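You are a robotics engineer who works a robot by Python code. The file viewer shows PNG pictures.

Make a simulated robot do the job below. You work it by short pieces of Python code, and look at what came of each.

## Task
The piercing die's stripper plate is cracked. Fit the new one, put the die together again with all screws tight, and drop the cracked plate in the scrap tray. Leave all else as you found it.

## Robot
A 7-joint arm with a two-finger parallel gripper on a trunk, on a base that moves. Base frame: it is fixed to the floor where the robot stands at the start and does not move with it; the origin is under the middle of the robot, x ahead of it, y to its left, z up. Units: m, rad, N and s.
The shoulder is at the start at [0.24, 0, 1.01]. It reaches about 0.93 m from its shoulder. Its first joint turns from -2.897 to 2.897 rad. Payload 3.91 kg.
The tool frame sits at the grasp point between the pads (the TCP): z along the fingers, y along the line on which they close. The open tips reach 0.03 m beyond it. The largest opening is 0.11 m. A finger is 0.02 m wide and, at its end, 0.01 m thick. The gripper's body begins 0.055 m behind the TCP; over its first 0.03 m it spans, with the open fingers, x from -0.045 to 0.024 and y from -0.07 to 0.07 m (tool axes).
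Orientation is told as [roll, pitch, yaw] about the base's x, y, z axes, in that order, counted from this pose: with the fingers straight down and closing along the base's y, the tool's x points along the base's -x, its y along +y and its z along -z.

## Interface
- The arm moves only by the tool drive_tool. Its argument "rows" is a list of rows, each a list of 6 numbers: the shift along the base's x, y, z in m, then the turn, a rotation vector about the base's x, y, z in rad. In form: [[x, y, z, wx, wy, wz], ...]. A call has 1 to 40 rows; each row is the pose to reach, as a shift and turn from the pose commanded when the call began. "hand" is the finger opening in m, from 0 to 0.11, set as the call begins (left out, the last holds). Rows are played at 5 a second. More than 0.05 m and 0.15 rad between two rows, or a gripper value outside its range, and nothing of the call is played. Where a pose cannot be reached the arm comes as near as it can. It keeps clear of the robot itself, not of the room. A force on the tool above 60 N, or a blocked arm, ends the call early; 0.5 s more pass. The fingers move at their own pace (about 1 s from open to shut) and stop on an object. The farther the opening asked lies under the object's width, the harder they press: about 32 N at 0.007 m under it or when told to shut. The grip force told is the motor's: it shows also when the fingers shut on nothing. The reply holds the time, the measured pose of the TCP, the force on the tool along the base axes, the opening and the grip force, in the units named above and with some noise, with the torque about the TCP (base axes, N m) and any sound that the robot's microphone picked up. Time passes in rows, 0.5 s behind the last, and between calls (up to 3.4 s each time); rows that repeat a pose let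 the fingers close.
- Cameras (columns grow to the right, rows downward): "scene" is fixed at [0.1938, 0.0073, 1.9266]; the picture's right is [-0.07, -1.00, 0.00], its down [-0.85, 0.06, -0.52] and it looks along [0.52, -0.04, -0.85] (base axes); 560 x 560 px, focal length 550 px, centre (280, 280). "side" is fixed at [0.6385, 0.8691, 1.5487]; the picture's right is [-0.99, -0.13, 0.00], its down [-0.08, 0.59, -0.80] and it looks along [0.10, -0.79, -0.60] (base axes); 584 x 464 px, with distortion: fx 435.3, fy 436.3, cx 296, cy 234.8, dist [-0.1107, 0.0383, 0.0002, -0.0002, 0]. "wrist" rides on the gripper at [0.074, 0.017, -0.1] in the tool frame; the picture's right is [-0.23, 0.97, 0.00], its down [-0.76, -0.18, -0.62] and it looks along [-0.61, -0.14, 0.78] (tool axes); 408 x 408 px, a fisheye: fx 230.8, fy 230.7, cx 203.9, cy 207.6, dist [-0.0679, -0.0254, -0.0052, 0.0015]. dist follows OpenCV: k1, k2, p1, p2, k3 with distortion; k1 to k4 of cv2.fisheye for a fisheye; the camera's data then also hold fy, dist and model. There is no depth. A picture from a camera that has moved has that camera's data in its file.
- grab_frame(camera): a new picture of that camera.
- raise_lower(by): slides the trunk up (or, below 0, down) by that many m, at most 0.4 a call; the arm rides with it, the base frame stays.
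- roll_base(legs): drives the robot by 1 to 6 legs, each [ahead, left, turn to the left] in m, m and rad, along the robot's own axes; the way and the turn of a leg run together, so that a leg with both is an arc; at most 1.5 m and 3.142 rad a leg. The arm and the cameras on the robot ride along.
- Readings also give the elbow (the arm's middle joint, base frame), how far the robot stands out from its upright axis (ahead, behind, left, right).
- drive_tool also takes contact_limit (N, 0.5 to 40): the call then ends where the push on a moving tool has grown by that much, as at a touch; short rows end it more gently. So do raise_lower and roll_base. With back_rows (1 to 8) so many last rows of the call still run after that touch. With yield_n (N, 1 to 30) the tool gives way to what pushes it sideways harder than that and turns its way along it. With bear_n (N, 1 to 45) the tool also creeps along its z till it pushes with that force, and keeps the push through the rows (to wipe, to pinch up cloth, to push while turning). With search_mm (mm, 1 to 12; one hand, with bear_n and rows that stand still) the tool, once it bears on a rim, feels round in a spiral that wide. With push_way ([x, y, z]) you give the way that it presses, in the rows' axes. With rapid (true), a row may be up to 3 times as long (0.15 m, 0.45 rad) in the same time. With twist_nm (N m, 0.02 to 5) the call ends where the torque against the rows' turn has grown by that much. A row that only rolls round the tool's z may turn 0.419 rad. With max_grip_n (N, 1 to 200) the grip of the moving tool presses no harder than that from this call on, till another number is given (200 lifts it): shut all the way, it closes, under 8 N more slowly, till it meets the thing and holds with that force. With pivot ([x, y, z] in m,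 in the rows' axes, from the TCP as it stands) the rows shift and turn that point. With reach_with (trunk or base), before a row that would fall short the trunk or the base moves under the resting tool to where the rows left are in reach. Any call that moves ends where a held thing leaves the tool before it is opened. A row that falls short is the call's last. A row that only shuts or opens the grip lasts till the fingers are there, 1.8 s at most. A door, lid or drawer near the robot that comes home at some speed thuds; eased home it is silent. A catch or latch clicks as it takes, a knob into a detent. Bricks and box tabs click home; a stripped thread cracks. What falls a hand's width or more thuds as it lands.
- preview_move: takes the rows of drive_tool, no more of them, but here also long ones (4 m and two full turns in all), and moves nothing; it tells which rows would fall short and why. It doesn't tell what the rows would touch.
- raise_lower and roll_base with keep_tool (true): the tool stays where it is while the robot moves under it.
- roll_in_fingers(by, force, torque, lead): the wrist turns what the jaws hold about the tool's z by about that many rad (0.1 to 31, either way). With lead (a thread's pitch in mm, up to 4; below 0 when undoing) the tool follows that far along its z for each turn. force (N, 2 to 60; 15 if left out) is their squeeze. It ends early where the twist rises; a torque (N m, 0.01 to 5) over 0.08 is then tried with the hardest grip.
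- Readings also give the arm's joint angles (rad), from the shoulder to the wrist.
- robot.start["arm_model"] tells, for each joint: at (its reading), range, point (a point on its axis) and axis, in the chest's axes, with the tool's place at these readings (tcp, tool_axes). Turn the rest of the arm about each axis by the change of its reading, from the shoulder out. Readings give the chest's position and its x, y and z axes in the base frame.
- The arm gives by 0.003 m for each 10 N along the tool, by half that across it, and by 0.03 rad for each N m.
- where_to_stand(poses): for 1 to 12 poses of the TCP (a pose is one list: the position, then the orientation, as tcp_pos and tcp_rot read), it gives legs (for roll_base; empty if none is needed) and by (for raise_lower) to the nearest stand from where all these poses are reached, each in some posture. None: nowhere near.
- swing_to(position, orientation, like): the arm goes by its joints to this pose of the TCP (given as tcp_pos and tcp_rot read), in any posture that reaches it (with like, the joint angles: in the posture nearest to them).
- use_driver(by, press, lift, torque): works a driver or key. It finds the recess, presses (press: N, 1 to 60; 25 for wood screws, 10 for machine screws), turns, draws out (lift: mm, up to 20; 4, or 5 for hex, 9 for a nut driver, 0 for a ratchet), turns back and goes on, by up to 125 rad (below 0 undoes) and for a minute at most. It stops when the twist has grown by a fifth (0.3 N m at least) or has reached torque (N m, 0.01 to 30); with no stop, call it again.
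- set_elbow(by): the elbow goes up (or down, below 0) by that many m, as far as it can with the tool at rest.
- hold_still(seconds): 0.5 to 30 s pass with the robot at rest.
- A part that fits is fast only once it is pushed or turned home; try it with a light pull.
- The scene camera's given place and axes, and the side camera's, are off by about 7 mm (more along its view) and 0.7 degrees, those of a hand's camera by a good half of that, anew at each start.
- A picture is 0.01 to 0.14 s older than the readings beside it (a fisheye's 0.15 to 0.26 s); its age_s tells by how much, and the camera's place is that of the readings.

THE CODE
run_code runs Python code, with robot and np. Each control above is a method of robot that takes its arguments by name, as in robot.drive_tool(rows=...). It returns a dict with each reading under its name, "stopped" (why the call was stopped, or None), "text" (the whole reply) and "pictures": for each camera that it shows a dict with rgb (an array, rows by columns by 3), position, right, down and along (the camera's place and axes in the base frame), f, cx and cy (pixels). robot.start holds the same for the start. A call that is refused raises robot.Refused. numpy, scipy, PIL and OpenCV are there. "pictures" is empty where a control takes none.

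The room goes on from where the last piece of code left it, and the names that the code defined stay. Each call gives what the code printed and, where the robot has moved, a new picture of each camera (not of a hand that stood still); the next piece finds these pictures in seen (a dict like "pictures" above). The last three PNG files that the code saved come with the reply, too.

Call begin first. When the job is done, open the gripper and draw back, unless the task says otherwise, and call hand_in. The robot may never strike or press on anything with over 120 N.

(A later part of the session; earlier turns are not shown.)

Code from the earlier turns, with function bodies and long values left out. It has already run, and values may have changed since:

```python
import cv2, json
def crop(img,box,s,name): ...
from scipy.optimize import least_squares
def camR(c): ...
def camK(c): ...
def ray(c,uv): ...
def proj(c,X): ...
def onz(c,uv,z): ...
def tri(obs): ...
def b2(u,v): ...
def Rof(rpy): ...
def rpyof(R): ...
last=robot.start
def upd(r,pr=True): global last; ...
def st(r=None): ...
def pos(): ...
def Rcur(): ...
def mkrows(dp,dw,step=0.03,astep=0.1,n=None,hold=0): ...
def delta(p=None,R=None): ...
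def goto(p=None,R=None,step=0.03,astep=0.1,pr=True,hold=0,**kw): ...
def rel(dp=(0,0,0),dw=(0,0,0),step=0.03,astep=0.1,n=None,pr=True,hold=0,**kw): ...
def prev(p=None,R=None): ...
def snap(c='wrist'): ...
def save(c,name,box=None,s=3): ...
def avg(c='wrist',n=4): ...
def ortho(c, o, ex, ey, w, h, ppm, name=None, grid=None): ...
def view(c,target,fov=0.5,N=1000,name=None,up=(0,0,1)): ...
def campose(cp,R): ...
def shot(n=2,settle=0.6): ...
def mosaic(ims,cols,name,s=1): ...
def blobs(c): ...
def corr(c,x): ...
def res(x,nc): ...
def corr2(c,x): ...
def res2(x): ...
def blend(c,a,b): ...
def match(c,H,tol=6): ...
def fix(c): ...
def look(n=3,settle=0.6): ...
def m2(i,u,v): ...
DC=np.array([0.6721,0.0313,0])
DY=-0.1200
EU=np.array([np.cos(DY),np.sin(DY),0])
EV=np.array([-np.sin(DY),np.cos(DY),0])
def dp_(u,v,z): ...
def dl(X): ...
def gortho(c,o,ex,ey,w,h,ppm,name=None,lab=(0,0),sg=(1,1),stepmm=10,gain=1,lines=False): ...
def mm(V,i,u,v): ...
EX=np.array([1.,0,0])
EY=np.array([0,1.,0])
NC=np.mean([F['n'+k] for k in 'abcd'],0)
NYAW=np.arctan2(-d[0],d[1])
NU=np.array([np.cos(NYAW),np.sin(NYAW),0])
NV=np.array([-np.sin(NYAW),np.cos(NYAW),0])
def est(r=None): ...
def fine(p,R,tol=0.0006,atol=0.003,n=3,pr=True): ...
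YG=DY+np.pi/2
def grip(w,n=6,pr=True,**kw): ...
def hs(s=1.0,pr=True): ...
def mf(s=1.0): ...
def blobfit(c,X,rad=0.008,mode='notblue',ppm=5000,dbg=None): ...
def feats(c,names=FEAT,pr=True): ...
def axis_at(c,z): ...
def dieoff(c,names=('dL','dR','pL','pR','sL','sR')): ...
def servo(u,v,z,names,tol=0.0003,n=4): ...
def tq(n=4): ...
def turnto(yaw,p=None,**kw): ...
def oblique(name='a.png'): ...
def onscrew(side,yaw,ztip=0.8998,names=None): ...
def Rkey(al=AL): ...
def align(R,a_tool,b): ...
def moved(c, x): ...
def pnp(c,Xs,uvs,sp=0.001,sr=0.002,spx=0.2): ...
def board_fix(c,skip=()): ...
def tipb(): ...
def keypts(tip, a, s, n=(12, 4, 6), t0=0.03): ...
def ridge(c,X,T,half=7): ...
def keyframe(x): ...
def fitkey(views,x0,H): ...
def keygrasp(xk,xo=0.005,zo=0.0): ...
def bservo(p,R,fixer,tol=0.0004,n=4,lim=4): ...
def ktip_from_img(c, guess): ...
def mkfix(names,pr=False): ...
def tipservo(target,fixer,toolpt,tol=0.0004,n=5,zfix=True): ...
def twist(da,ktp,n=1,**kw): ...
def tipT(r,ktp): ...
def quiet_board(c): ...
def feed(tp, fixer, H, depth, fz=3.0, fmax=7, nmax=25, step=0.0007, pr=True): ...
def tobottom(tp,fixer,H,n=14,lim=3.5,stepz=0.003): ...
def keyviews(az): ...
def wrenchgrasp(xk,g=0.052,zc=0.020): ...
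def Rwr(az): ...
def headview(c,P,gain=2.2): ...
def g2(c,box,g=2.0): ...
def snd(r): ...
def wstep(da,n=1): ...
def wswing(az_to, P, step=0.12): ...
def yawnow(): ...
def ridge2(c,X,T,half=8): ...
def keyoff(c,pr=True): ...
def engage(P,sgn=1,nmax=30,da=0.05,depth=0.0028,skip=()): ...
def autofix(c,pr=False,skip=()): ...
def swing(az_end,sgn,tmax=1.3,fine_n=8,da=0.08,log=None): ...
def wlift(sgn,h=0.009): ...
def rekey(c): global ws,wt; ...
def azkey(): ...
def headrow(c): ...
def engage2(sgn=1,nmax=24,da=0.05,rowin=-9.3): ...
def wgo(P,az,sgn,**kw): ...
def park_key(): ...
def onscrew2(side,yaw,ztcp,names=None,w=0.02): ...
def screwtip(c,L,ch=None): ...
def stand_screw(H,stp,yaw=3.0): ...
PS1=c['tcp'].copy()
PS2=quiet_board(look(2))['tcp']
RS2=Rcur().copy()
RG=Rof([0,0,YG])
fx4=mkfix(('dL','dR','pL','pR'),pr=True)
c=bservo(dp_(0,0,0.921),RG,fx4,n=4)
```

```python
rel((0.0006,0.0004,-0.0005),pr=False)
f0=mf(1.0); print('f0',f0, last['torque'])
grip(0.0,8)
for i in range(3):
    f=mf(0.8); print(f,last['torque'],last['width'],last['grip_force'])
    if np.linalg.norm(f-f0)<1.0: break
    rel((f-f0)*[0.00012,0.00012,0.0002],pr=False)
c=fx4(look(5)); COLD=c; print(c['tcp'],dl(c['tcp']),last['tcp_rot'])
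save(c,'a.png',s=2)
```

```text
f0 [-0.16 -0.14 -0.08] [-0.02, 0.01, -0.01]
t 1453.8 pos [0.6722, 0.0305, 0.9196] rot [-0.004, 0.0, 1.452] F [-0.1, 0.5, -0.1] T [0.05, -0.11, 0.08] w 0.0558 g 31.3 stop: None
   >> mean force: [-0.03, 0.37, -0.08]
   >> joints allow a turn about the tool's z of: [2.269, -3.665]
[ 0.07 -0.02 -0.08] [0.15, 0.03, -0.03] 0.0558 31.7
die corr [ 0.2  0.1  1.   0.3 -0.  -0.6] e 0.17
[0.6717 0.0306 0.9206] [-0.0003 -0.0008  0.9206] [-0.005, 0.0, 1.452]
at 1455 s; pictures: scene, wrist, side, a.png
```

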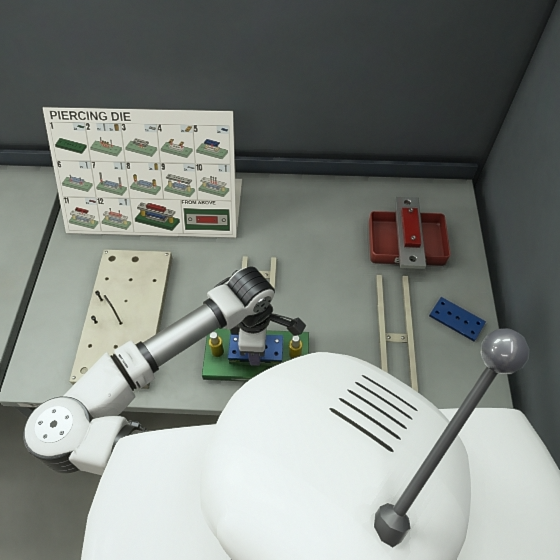

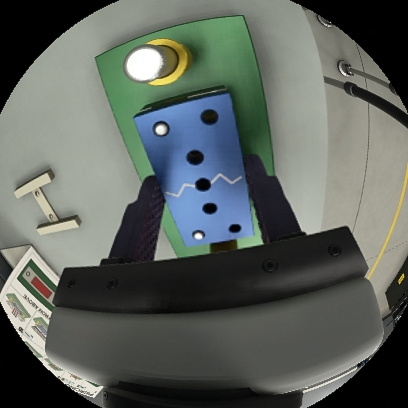

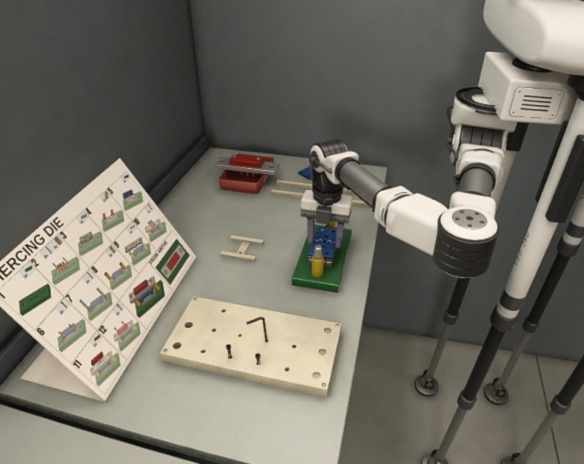

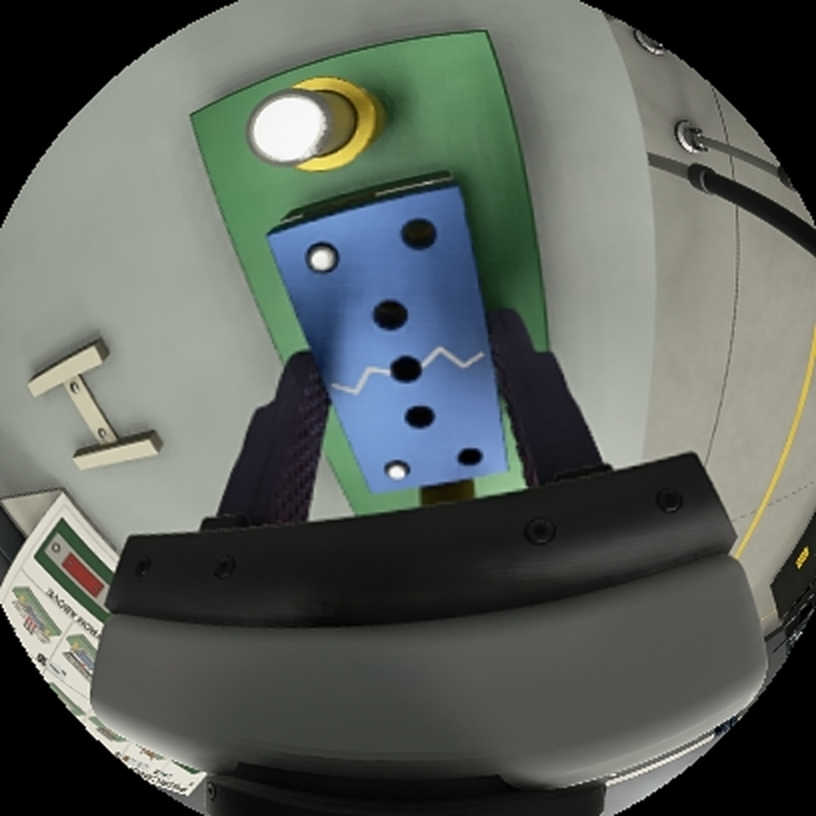

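```python
REFPL=[]
for i in range(9):
    r=rel((0,0,0.002),step=0.001,contact_limit=10,pr=False)
    c=look(2,0.7); f=np.array(last['mean force']); REFPL.append(c)
    print(np.round(dl(c['tcp'])*1000,1),f,last['torque'],last['tcp_rot'],r['stopped'])
    if r['stopped'] or f[2]<-9: break
    if np.linalg.norm(f[:2])>1: rel([f[0]*0.00012,f[1]*0.00012,0],pr=False)
mosaic([q['rgb'][20:270,90:300] for q in REFPL[::2]+[REFPL[-1]]],3,'a.png',s=2)
```

```text
[ -0.2  -1.1 920.6] [ 0.06 -1.58 -4.38] [-0.06, 0.01, 0.02] [-0.005, 0.001, 1.45] None
[  0.4  -0.1 922.4] [-0.05 -0.55 -4.3 ] [0.0, 0.0, 0.0] [-0.004, 0.0, 1.45] None
[ -1.4   0.1 924.8] [ 0.26  0.21 -4.36] [0.0, 0.01, 0.0] [-0.004, 0.0, 1.452] None
[ -0.7  -0.5 927. ] [ 0.11  0.02 -4.49] [0.01, 0.0, 0.01] [-0.004, 0.0, 1.452] None
[ -0.4  -0.9 929.9] [-0.05  0.04 -4.34] [0.0, -0.01, 0.0] [-0.004, 0.0, 1.452] None
[ -0.6   0.2 930.7] [ 0.33  0.24 -4.59] [0.03, -0.03, -0.03] [-0.004, 0.0, 1.452] None
[ -0.1   0.5 932.7] [ 0.03  0.18 -4.55] [0.01, 0.0, 0.02] [-0.004, 0.0, 1.45] None
[ -0.5  -0.2 935.1] [ 0.05  0.17 -4.53] [0.0, -0.01, -0.07] [-0.004, 0.0, 1.452] None
[ -0.5  -0.9 937.5] [-0.02  0.1  -4.14] [0.02, -0.05, -0.01] [-0.004, 0.0, 1.452] None
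at 1468 s; pictures: scene, wrist, side, a.png
```

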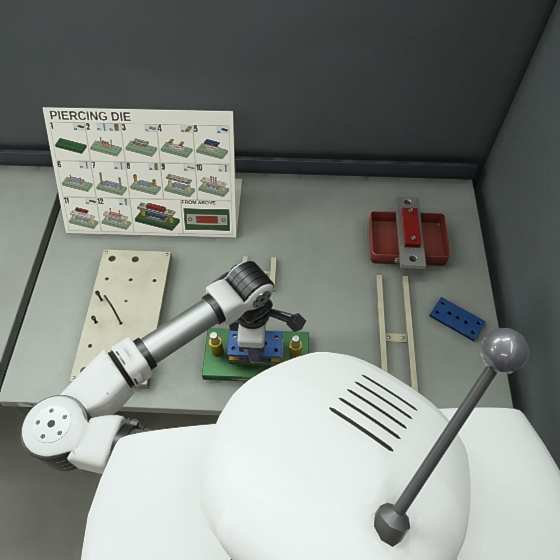

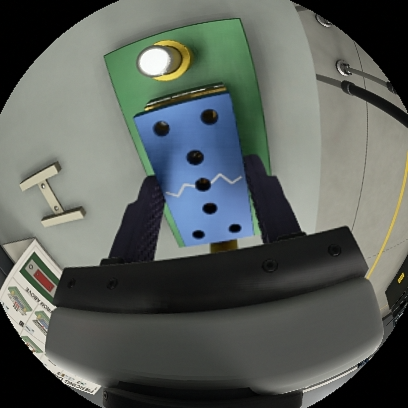

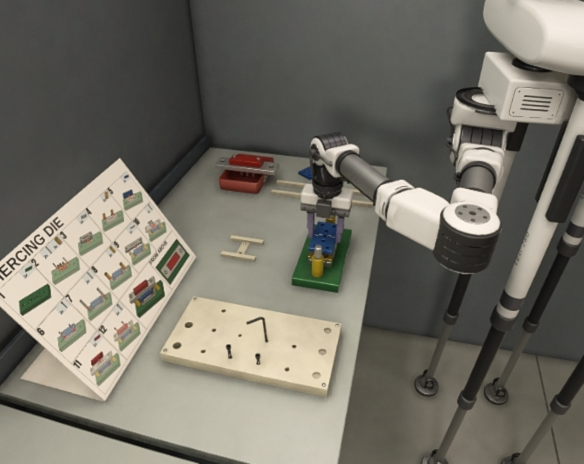

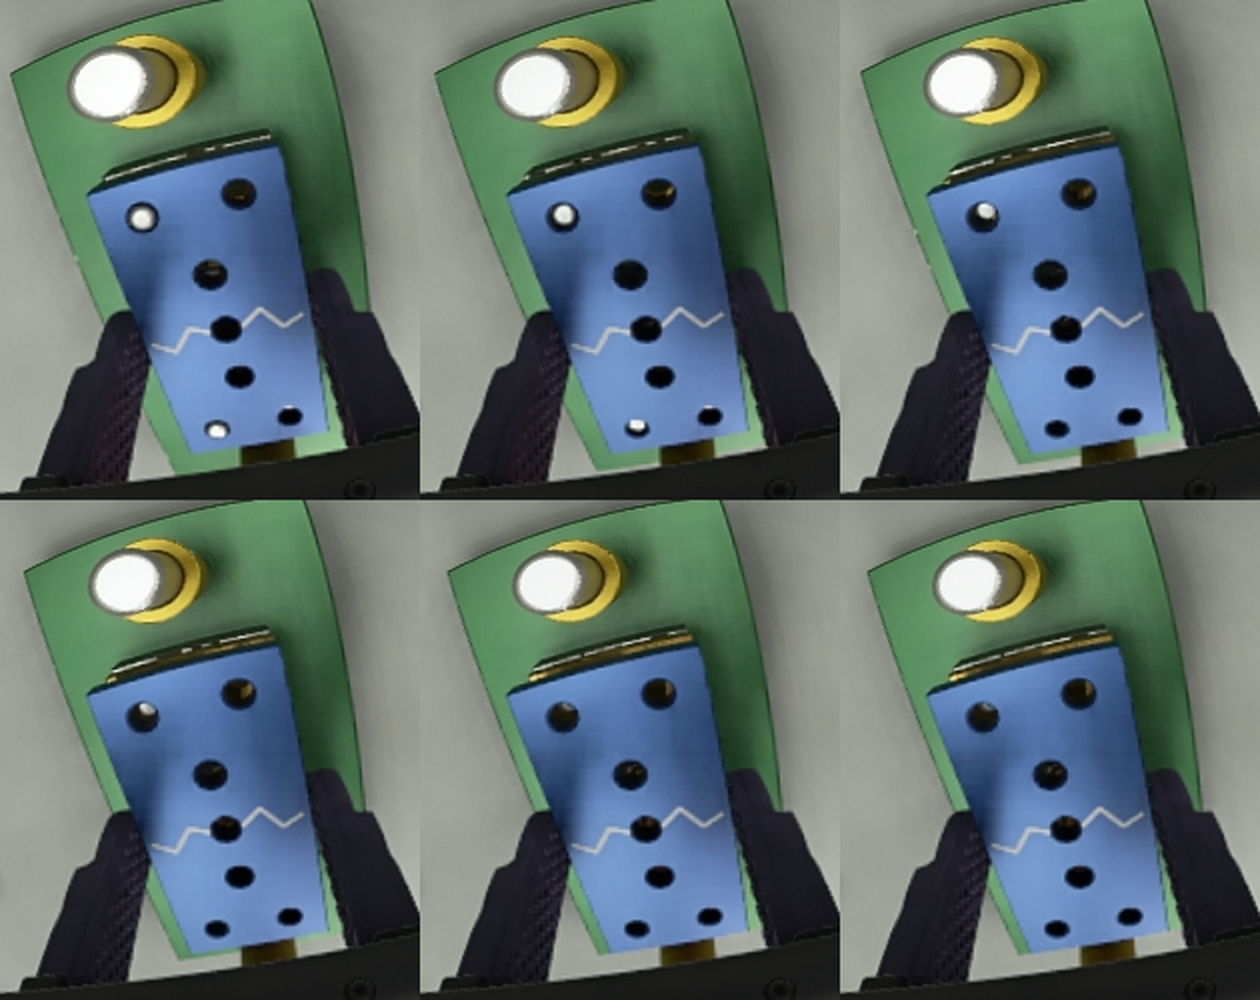

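```python
for z in (0.95,0.97,1.0):
    goto([pos()[0],pos()[1],z],step=0.006,contact_limit=8,pr=False); REFPL.append(look(2))
goto([pos()[0],pos()[1],1.02],pr=False)
PPK=np.array([0.63,-0.264,0.0])
goto([0.63,-0.264,1.02],RG,step=0.02,pr=False)
goto([0.63,-0.264,0.93],RG,step=0.015,contact_limit=5)
c=look(3)
gortho(c,np.array([0.66,-0.30,0.852]),-EY,-EX,0.3,0.3,3000,'a.png',lab=(-0.30,0.66),sg=(-1,-1),stepmm=20)
s=robot.grab_frame(camera='scene')['pictures']['scene']; save(s,'b.png',(190,310,330,400),8)
```

```text
t 1482.5 pos [0.6301, -0.2634, 0.93] rot [-0.003, 0.0, 1.449] F [0.0, 0.5, -4.3] T [-0.02, 0.04, -0.01] w 0.0558 g 31.9 stop: None
   >> joints allow a turn about the tool's z of: [3.142, -2.967]
at 1483 s; pictures: scene, wrist, side, a.png, b.png
```

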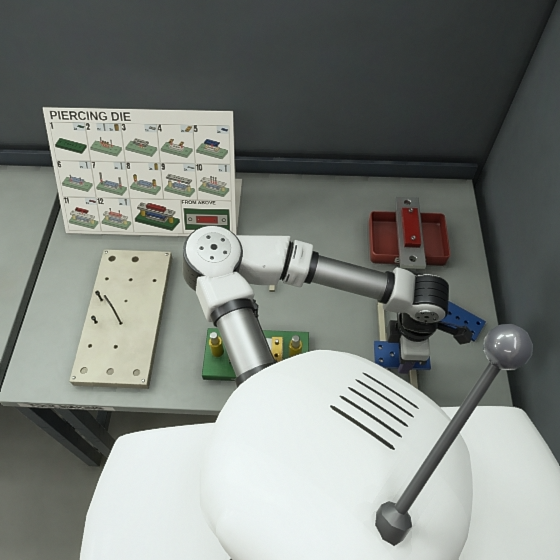

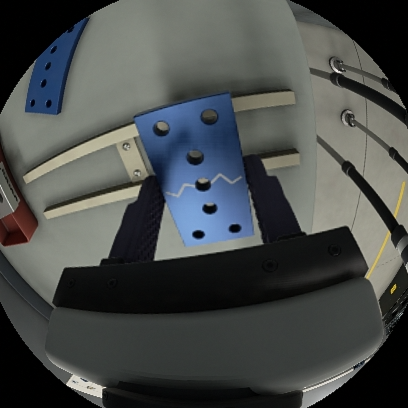

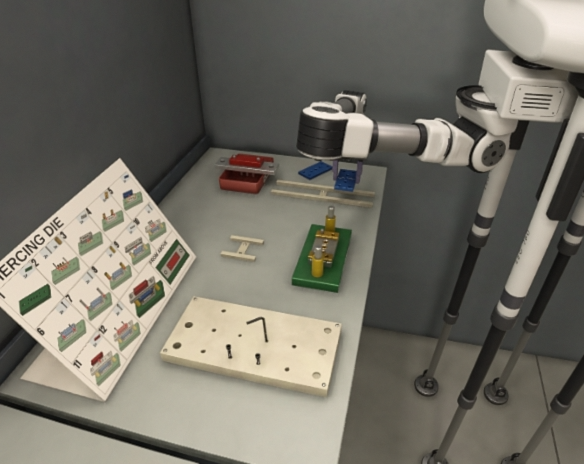

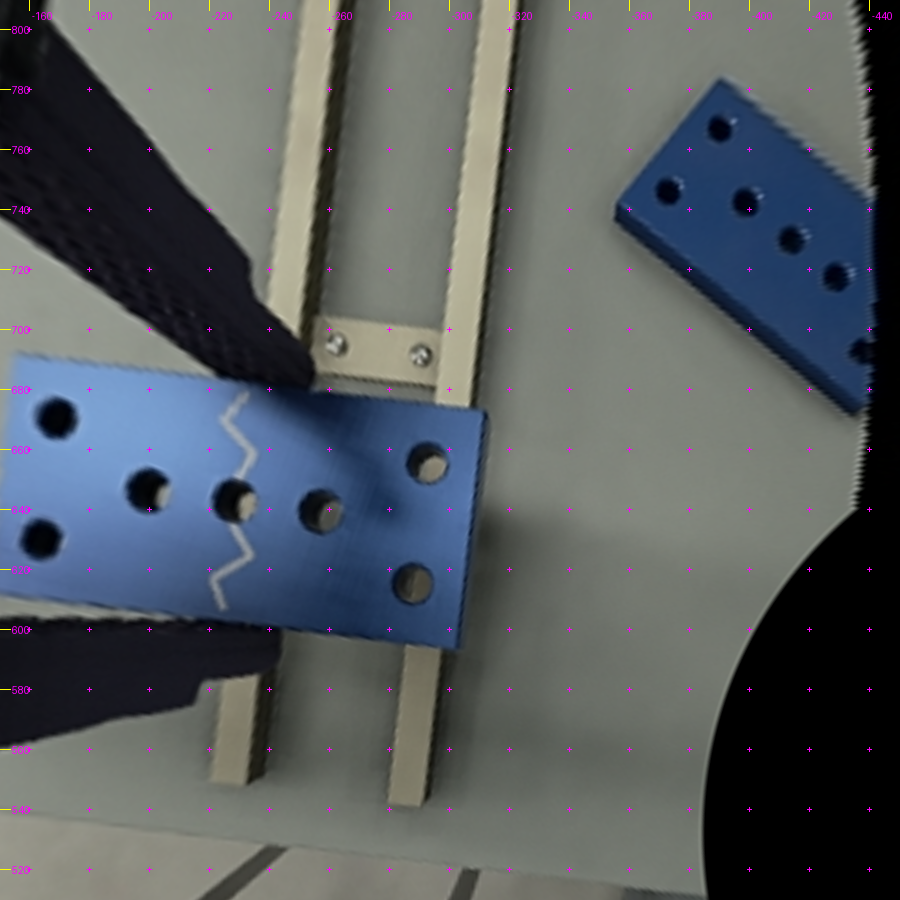

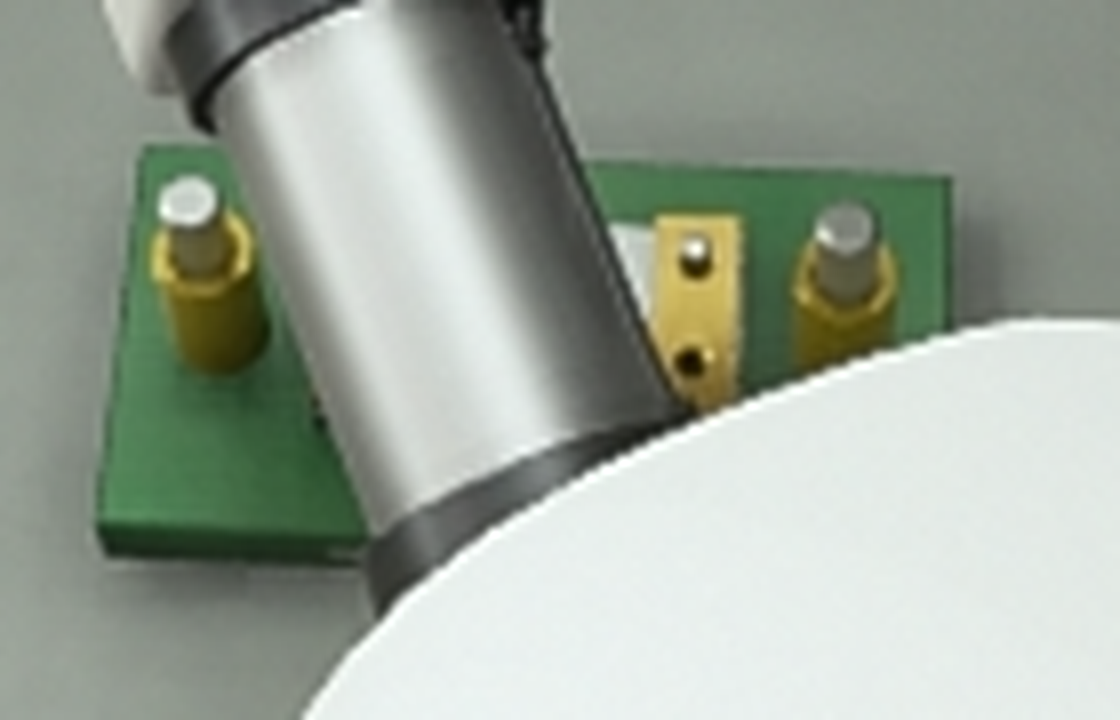

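```python
goto([0.63,-0.2655,0.895],RG,step=0.01,contact_limit=3,pr=False)
r=rel((0,0,-0.02),step=0.0015,contact_limit=4)
print(mf(0.8))
f=mf(0.6)
if f[2]>2: rel((0,0,(f[2])*0.0002),pr=False)
print(mf(0.6)); c=look(3); PPK=c['tcp'].copy(); CPK=c; print(PPK)
grip(0.075,5)
goto([pos()[0],pos()[1],1.0],step=0.015,pr=False)
# look at the bare die
goto(dp_(0,0,1.02),RG,pr=False,hand=0.11)
c=look(5); CBARE=c
gortho(c,dp_(0,0,0.889),-EV,-EU,0.2,0.12,6000,'a.png',gain=1.3)
```

```text
t 1487.5 pos [0.6292, -0.2658, 0.8843] rot [-0.001, 0.0, 1.449] F [0.3, 0.1, -2.7] T [0.04, 0.02, -0.01] w 0.0558 g 32.0 stop: stopped in row 10: the force on the tool changed by as much as was asked; the commanded pose now lies on the row's line, as far along as the tool got
   >> joints allow a turn about the tool's z of: [3.142, -2.793]
   >> stopped in row 10: the force on the tool changed by as much as was asked; the commanded pose now lies on the row's line, as far along as the tool got
[ 0.44  0.44 -2.94]
[ 0.21 -0.04 -3.05]
[ 0.6289 -0.2658  0.884 ]
t 1491.7 pos [0.6292, -0.2658, 0.8843] rot [-0.001, 0.0, 1.449] F [1.2, 0.7, -0.8] T [0.0, -0.03, 0.01] w 0.0749 g 0.1 stop: None
   >> mean force: [-0.08, -0.18, -0.48]
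   >> joints allow a turn about the tool's z of: [3.142, -2.793]
at 1497 s; pictures: scene, wrist, side, a.png
```

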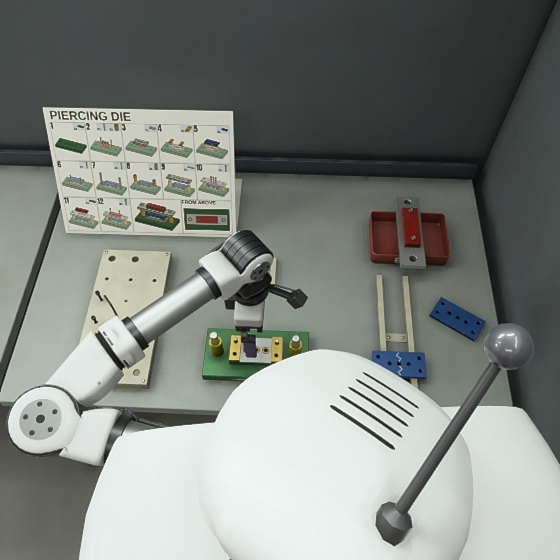

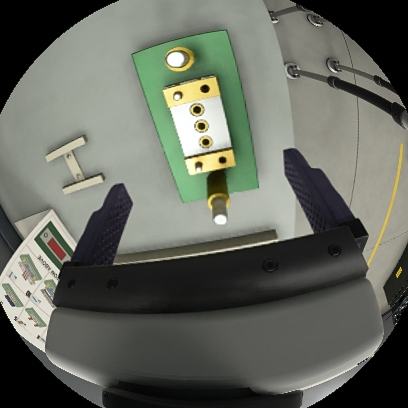

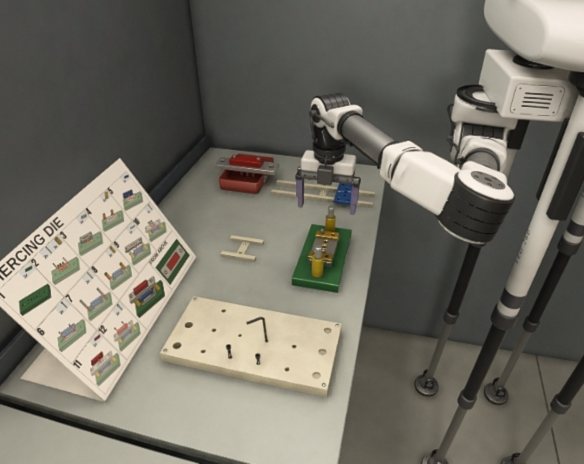

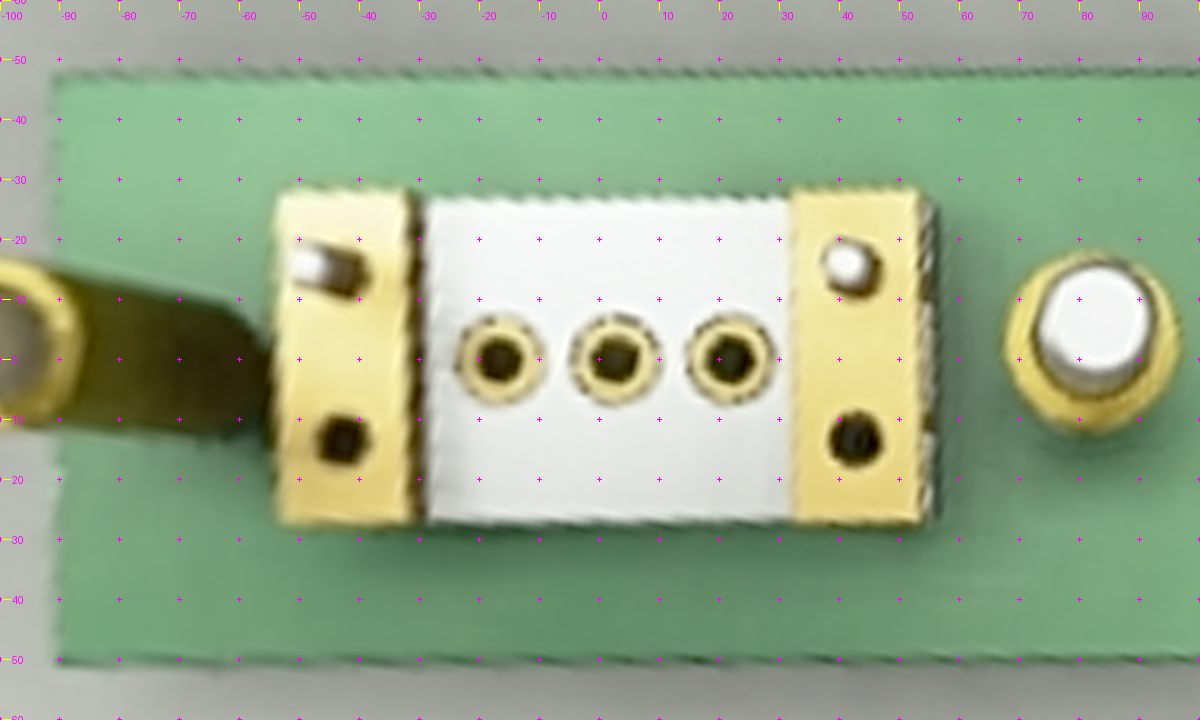

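```python
print(NC,NYAW,NU,NV)
YN=NYAW+np.pi/2; RN=Rof([0,0,YN])
print(prev(np.r_[NC[:2],0.872],RN))
goto([0.70,-0.25,1.02],[0,0,1.1],pr=False,hand=0.075)
goto(np.r_[NC[:2],0.95],RN,step=0.025,pr=False)
goto(np.r_[NC[:2],0.91],RN,step=0.01,contact_limit=4)
c=look(4)
HP=np.array([(0.0139,0.0425),(0.0139,-0.0425),(-0.0139,0.0425),(-0.0139,-0.0425),(0,0.0199),(0,0),(0,-0.0199)])
def platefit(c,C,yaw,z,pr=True):
    for it in range(2):
        U=np.array([np.cos(yaw),np.sin(yaw),0]);V=np.array([-np.sin(yaw),np.cos(yaw),0])
        X0=np.array([np.r_[C[:2],z]+U*a+V*b for a,b in HP]); o=[blobfit(c,X) for X in X0]; X=np.array([q[0] for q in o])
        def f(x):
            U=np.array([np.cos(x[2]),np.sin(x[2])]);V=np.array([-np.sin(x[2]),np.cos(x[2])])
            return ((x[:2]+x[3]*(HP[:,:1]*U+HP[:,1:]*V))-X[:,:2]).ravel()*1000
        s=least_squares(f,[C[0],C[1],yaw,1.],loss='soft_l1',f_scale=0.2,x_scale=[1e-3,1e-3,.01,.01]); C=s.x[:2];yaw=s.x[2]
    if pr: print('C',C,'yaw %.4f scale %.4f'%(yaw,s.x[3]),'res',np.round(f(s.x),1),'d',np.round([q[1]*1000 for q in o],1))
    return C,yaw,s.x[3]
C,yw,sc=platefit(c,NC,NYAW,0.8498)
print(c['tcp'],last['tcp_rot'])
platefit(COLD,DC,DY,0.899); print(COLD['tcp'],rpyof(COLD['R']))
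gortho(c,np.r_[C,0.8498],-NV,-NU,0.16,0.1,7000,'a.png',gain=1.5)
```

```text
[ 0.732  -0.415   0.8498] -0.6914531490104181 [ 0.7703 -0.6377  0.    ] [0.6377 0.7703 0.    ]
every row is in reach
{'stopped': None, 'text': 'every row is in reach', 'every row is in reach': '', 'pictures': {}}
t 1503.8 pos [0.7317, -0.4173, 0.9086] rot [-0.005, -0.002, 0.879] F [-0.2, -0.5, 0.2] T [0.04, 0.01, 0.02] w 0.0747 g 0.0 stop: None
   >> joints allow a turn about the tool's z of: [2.269, -3.665]
C [ 0.732  -0.4137] yaw -0.6596 scale 0.9638 res [ 0.1 -0.1  3.6 -0.4  0.7 -0.9  0.1 -0.1 -1.6  2.2 -4.1  0.6 -2.2  2.4] d [10.3  5.5  9.7 10.3  5.2  6.7  7.6]
[ 0.7319 -0.417   0.9082] [-0.003, -0.002, 0.879]
C [0.6722 0.0315] yaw -0.1177 scale 1.0026 res [-0.2 -0.3 -0.1 -0.2 -0.   0.   0.  -0.   0.1  0.3  0.1  0.1  0.1  0. ] d [ 9.3  9.2  8.6  8.6  9.3 10.2  9.5]
[0.6717 0.0306 0.9206] [-0.005  -0.0003  1.4514]
at 1505 s; pictures: scene, wrist, side, a.png
```

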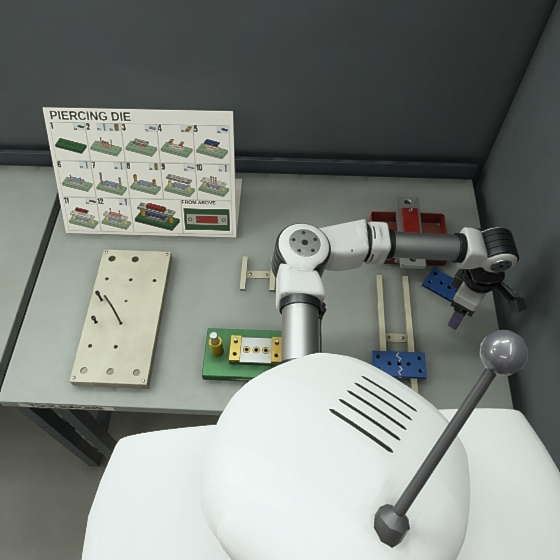

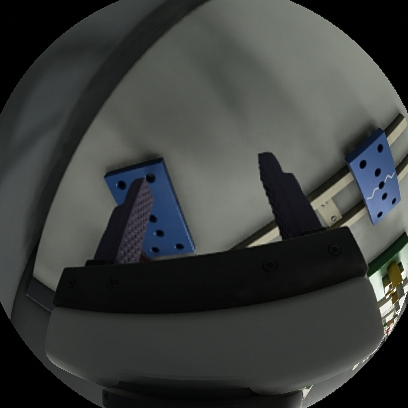

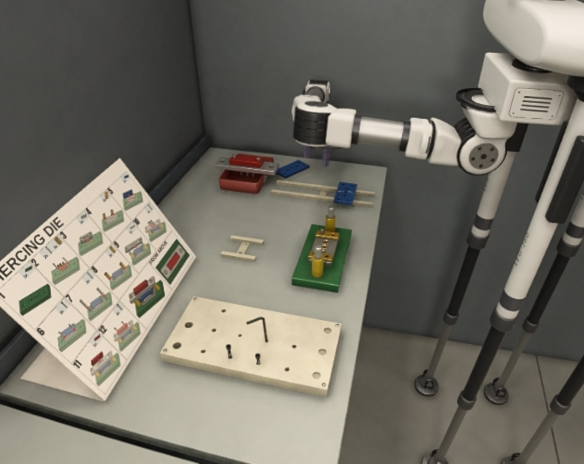

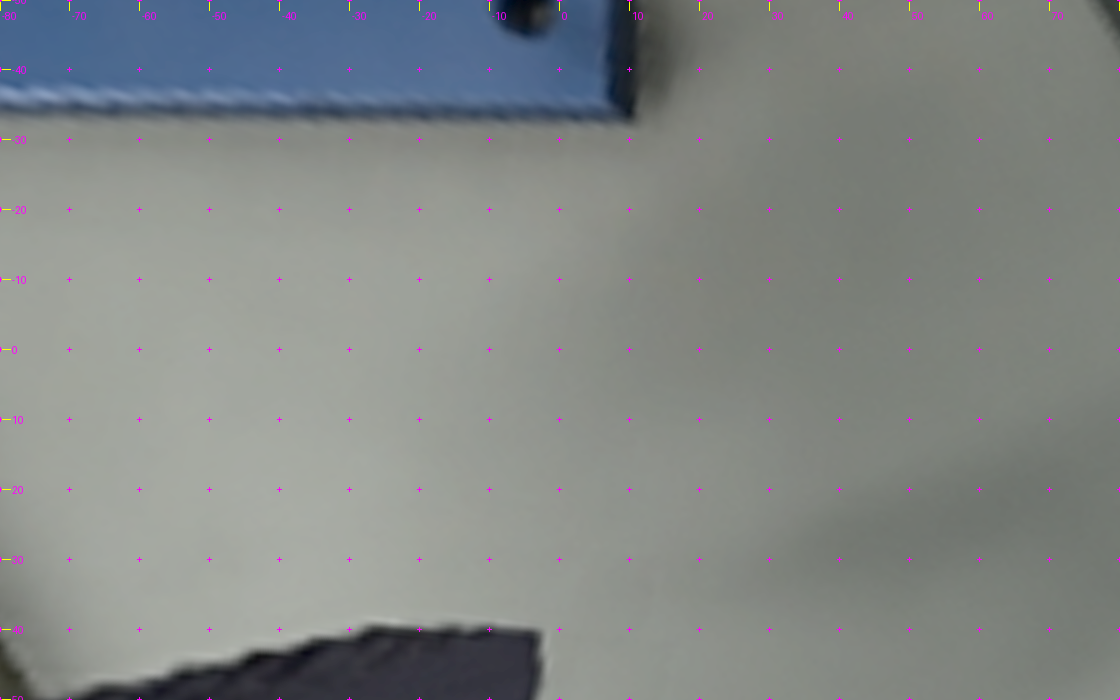

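```python
goto([pos()[0],pos()[1],0.99],step=0.02,pr=False)
NC2=NC+NU*0.061+NV*0.047
goto([NC2[0],NC2[1],0.99],RN,step=0.02)
c=look(4)
C,yw,sc=platefit(c,NC2,NYAW,0.8498)
hs(3.0)
c=look(4)
C,yw,sc=platefit(c,C,yw,0.8498)
gortho(c,np.array([0.83,-0.40,0.8498]),-EY,-EX,0.3,0.3,3000,'a.png',lab=(-0.40,0.83),sg=(-1,-1),stepmm=20,gain=1.4)
```

```text
t 1507.3 pos [0.8082, -0.4166, 0.9906] rot [0.007, 0.006, 0.879] F [0.0, -0.5, -0.2] T [0.01, -0.02, -0.02] w 0.0747 g 0.0 stop: None
   >> joints allow a turn about the tool's z of: [2.094, -4.014]
C [ 0.8111 -0.4164] yaw -0.7025 scale 1.0035 res [-0.1 -0.1 -0.1 -0.2 -0.1  0.   0.   0.1  0.1  0.1  0.2  0.1 -0.  -0.1] d [8.7 8.6 8.8 8.6 9.2 9.2 9. ]
t 1510.9 pos [0.8077, -0.4167, 0.9907] rot [0.003, 0.007, 0.88] F [1.0, 0.1, -0.4] T [-0.05, 0.01, -0.02] w 0.0747 g 0.1 stop: None
   >> mean force: [-0.2, -0.13, -0.06]
C [ 0.8111 -0.4164] yaw -0.7031 scale 1.0032 res [-0.1 -0.1 -0.  -0.2 -0.1  0.   0.   0.1  0.1  0.1  0.2  0.1  0.  -0. ] d [8.8 8.5 8.9 8.5 9.2 9.2 9. ]
at 1512 s; pictures: scene, wrist, side, a.png
```

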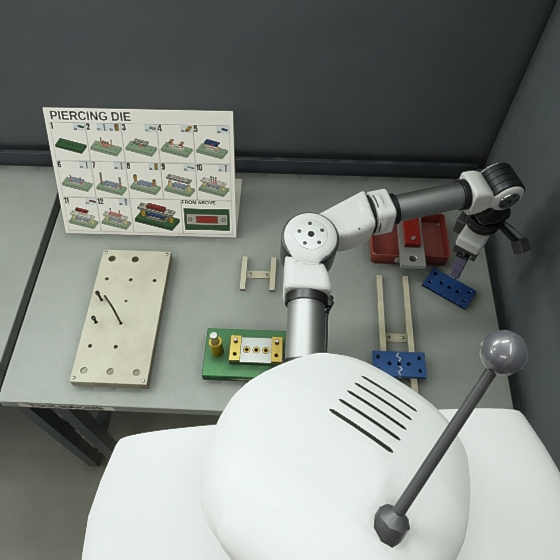

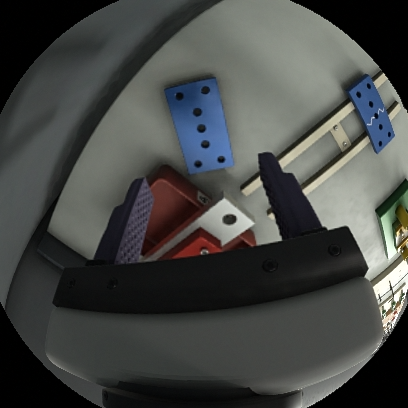

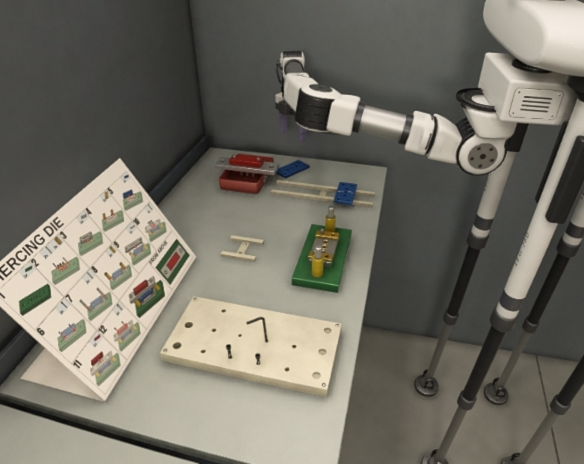

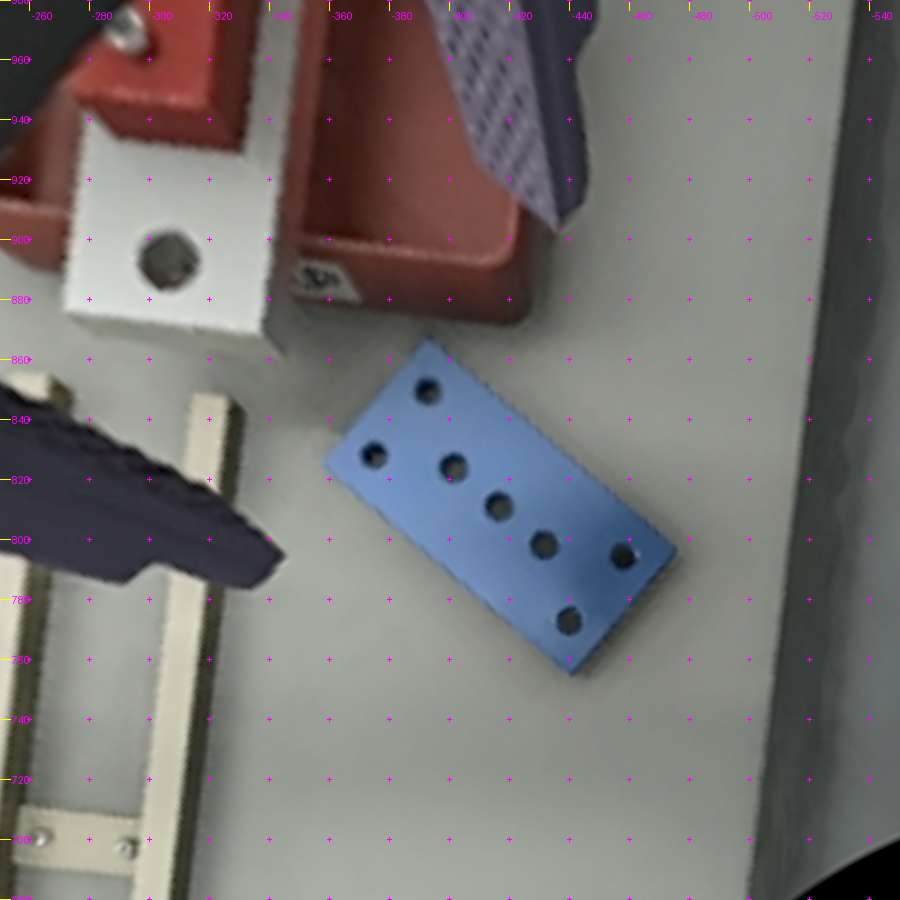

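```python
NC2=np.r_[C,0.8498]; NY2=yw
RN=Rof([0,0,NY2+np.pi/2])
goto(np.r_[NC2[:2],0.92],RN,step=0.012,contact_limit=4,hand=0.070)
c=look(3); C,yw,sc=platefit(c,NC2,NY2,0.8498); print(c['tcp'])
if np.linalg.norm(C-NC2[:2])<0.004:
    goto(np.r_[C,0.89],Rof([0,0,yw+np.pi/2]),step=0.008,contact_limit=4)
    c=look(3); C,yw,sc=platefit(c,C,yw,0.8498); print(c['tcp'],rpyof(c['R']))
```

```text
t 1514.7 pos [0.8123, -0.4146, 0.9194] rot [-0.005, 0.0, 0.872] F [-1.4, 0.1, 0.6] T [0.03, 0.0, -0.01] w 0.0699 g 0.0 stop: None
   >> joints allow a turn about the tool's z of: [2.094, -3.84]
C [ 0.8118 -0.4164] yaw -0.7044 scale 1.0010 res [ 0.  -0.3  0.  -0.1 -0.2 -0.   0.1  0.1  0.2  0.2  0.   0.2 -0.2 -0.2] d [8.7 8.4 8.8 8.3 9.2 9.3 8.9]
[ 0.8115 -0.415   0.9197]
t 1516.9 pos [0.8113, -0.4182, 0.889] rot [0.0, 0.0, 0.863] F [-0.3, -0.6, -0.4] T [0.04, 0.01, -0.02] w 0.0699 g 0.0 stop: None
   >> joints allow a turn about the tool's z of: [2.094, -3.84]
C [ 0.8115 -0.4165] yaw -0.7032 scale 0.9989 res [-0.1 -0.1  0.1 -0.2 -0.1  0.  -0.   0.3  0.1  0.2  0.1  0.  -0.1 -0.1] d [8.7 8.4 8.7 8.8 9.1 9.2 9. ]
[ 0.811  -0.4181  0.8894] [-0.001  0.     0.863]
at 1518 s; pictures: scene, wrist, side
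```

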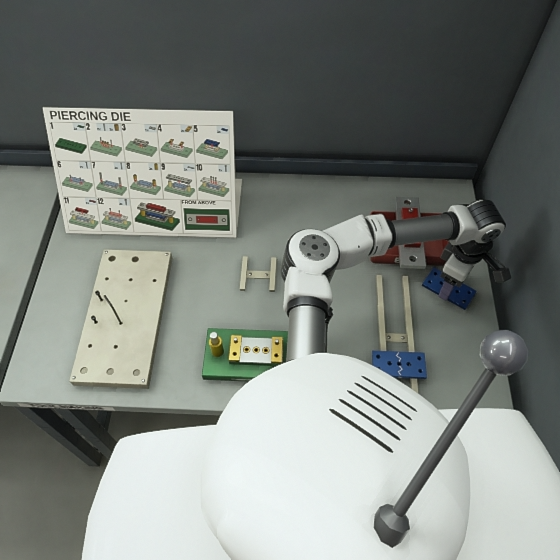

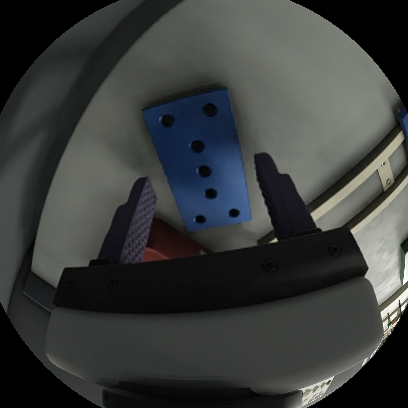

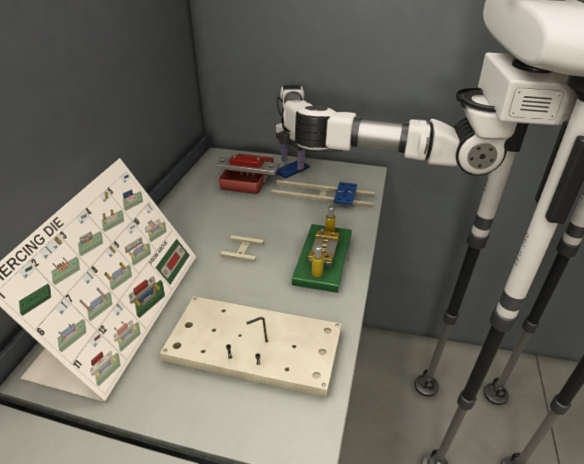

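```python
RN=Rof([0,0,yw+np.pi/2]); V=np.array([-np.sin(yw),np.cos(yw),0])
tg=np.r_[C,0.8718]-V*0.0005
rel(tg-c['tcp']+[0,0,0.004],(0,0,0.003),step=0.003,contact_limit=4,pr=False)
for i in range(3):
    c=look(2); C,yw,sc=platefit(c,C,yw,0.8498,pr=False); tg=np.r_[C,0.8718]-V*0.0005; e=tg-c['tcp']; print(e*1000,sc,last['mean force'],last['tcp_rot'])
    if np.linalg.norm(e)<0.0007: break
    rel(e*0.8,step=0.001,contact_limit=4,pr=False)
grip(0.0,8)
print(mf(0.6))
rel((0,0,0.03),step=0.004,contact_limit=10)
c=look(5); CNEW=c; print(last['mean force'],last['torque'])
mosaic([REFPL[-4]['rgb'][60:270,110:290],c['rgb'][60:270,110:290]],2,'a.png',s=3)
```

```text
[ 0.4504  0.5331 -4.6136] 1.0044686972962127 [0.01, -0.14, 0.11] [-0.001, 0.0, 0.863]
[-0.8867  0.415  -0.8136] 0.9999402658758877 [-0.18, -0.45, 0.0] [-0.001, 0.0, 0.863]
[-0.4527 -0.0665 -0.0636] 0.9933801561041307 [-0.02, -0.43, -0.11] [-0.001, 0.0, 0.863]
t 1524.8 pos [0.8118, -0.4178, 0.871] rot [-0.003, 0.0, 0.864] F [0.9, -0.3, -0.5] T [0.09, 0.03, -0.01] w 0.0558 g 32.3 stop: None
   >> mean force: [0.03, 0.13, 0.23]
   >> joints allow a turn about the tool's z of: [2.094, -3.84]
[0.28 0.33 0.37]
t 1527.4 pos [0.8118, -0.415, 0.9017] rot [-0.003, 0.002, 0.864] F [-0.8, -1.2, -3.8] T [0.0, 0.0, 0.0] w 0.0558 g 32.5 stop: None
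   >> joints allow a turn about the tool's z of: [2.094, -3.84]
[0.14, 0.01, -4.51] [0.03, -0.08, 0.01]
at 1528 s; pictures: scene, wrist, side, a.png
```

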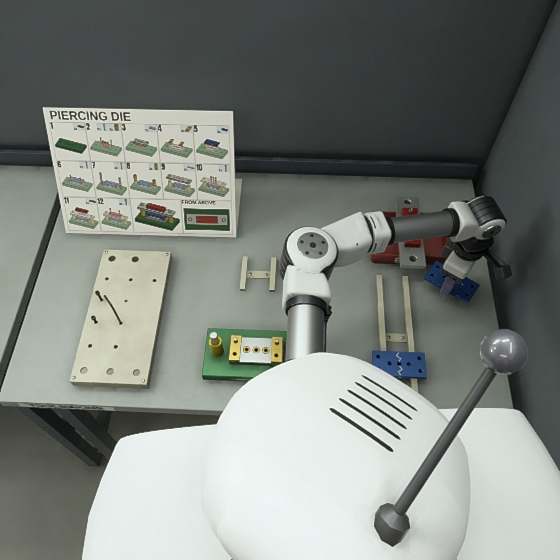

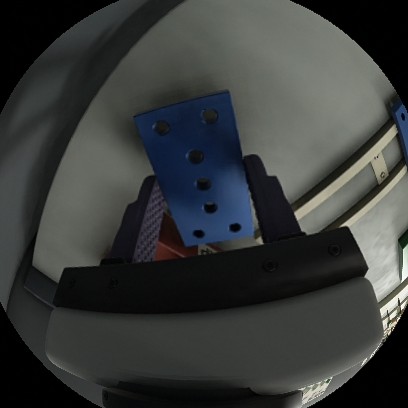

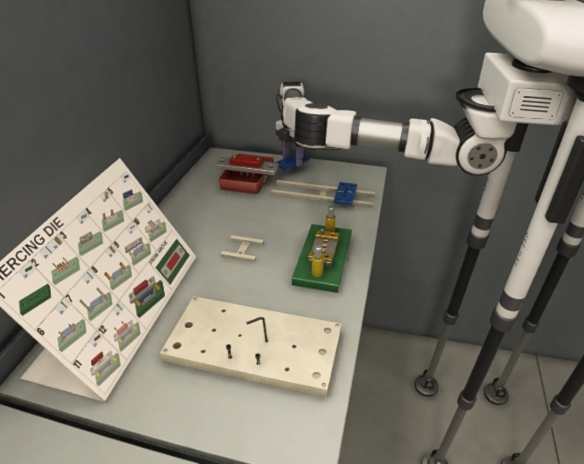

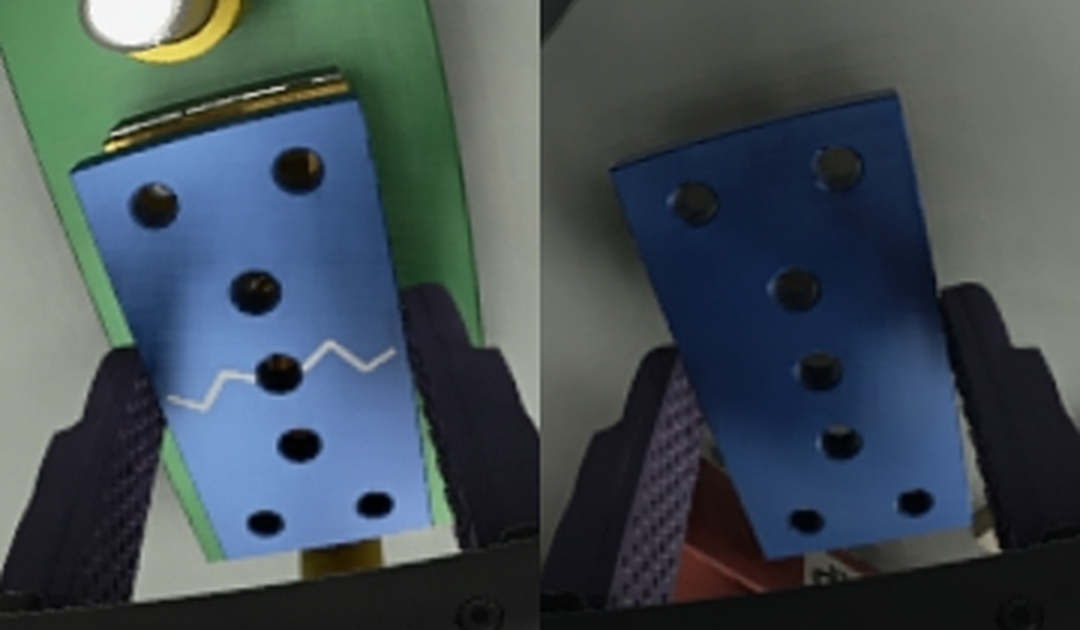

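```python
goto([pos()[0],pos()[1],1.02],step=0.02,pr=False)
goto([0.72,-0.2,1.03],[0,0,1.2],pr=False)
goto(dp_(0,0,1.02),RG,pr=False)
goto(dp_(0,0,0.985),RG,step=0.01,contact_limit=4,pr=False)
def postoff(c,pr=False):
    X,d=blobfit(c,dp_(0,-0.0805,0.945),rad=0.0115,mode='bright')
    return X,d
def baseshift(c,ref):
    # shift of the green base's right end between two pictures (mm, die axes)
    A=ortho(ref,dp_(0,-0.095,0.8666),EU,EV,0.13,0.07,4000).astype(np.float32); B=ortho(c,dp_(0,-0.095,0.8666),EU,EV,0.13,0.07,4000).astype(np.float32)
    ga=lambda I: cv2.GaussianBlur(np.clip((I[...,1]-I[...,0])/(I.sum(2)+1)*10,0,1),(0,0),2)
    W=np.eye(2,3,dtype=np.float32)
    _,W=cv2.findTransformECC(ga(A),ga(B),W,cv2.MOTION_EUCLIDEAN,(3,100,1e-6),None,5)
    ctr=np.array([A.shape[1]/2,A.shape[0]/2+0.095*4000,1]); return (W@ctr-ctr[:2])/4,np.arctan2(W[1,0],W[0,0])
for q in REFPL[3:]: 
    print(np.round(dl(q['tcp'])*1000,1),np.round(dl(postoff(q)[0])*1000,1),baseshift(q,COLD))
c=look(3); print('now',np.round(dl(c['tcp'])*1000,1),np.round(dl(postoff(c)[0])*1000,1),baseshift(c,COLD))
print('COLD',np.round(dl(postoff(COLD)[0])*1000,1))
goto(dp_(0,0,0.95),RG,step=0.006,contact_limit=4,pr=False)
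c=look(3); print('now',np.round(dl(c['tcp'])*1000,1),np.round(dl(postoff(c)[0])*1000,1),baseshift(c,COLD),last['tcp_rot'])
mosaic([REFPL[9]['rgb'][10:270,90:300],c['rgb'][10:270,90:300]],2,'a.png',s=3)
```

```text
[ -0.7  -0.5 927. ] [ -0.7 -80.3 945. ] (array([-1.1212, -0.0698]), np.float32(0.00077550934))
[ -0.4  -0.9 929.9] [ -0.6 -80.8 945. ] (array([-1.1239, -0.7147]), np.float32(0.0004773841))
[ -0.6   0.2 930.7] [ -1.  -79.7 945. ] (array([-1.5261,  0.5279]), np.float32(0.0011196655))
[ -0.1   0.5 932.7] [ -0.4 -79.3 945. ] (array([-0.8686,  0.8376]), np.float32(-0.00037323515))
[ -0.5  -0.2 935.1] [  0.1 -80.2 945. ] (array([-0.5738,  0.1256]), np.float32(0.00071819464))
[ -0.5  -0.9 937.5] [ -0.1 -80.8 945. ] (array([-0.8189, -0.6547]), np.float32(0.001412511))
[ -1.5  -0.2 950.3] [ -0.5 -80.4 945. ] (array([-1.1448, -0.0135]), np.float32(0.0005749884))
[  0.1  -0.4 970. ] [  0.3 -80.5 945. ] (array([-0.4284, -0.1301]), np.float32(-0.0008434721))
[   0.6   -1.9 1002.1] [  0.4 -81.2 945. ] (array([-0.8422, -0.7689]), np.float32(3.057109e-05))
now [  0.8  -0.8 986.1] [  0.6 -80.7 945. ] (array([-0.558 , -0.0595]), np.float32(0.00014759164))
COLD [ -0.1 -80.2 945. ]
now [ -1.5   0.9 949.5] [ -0.1 -81.2 945. ] (array([-0.5907, -1.1553]), np.float32(-0.0018485918)) [0.002, -0.004, 1.452]
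at 1539 s; pictures: scene, wrist, side, a.png
```

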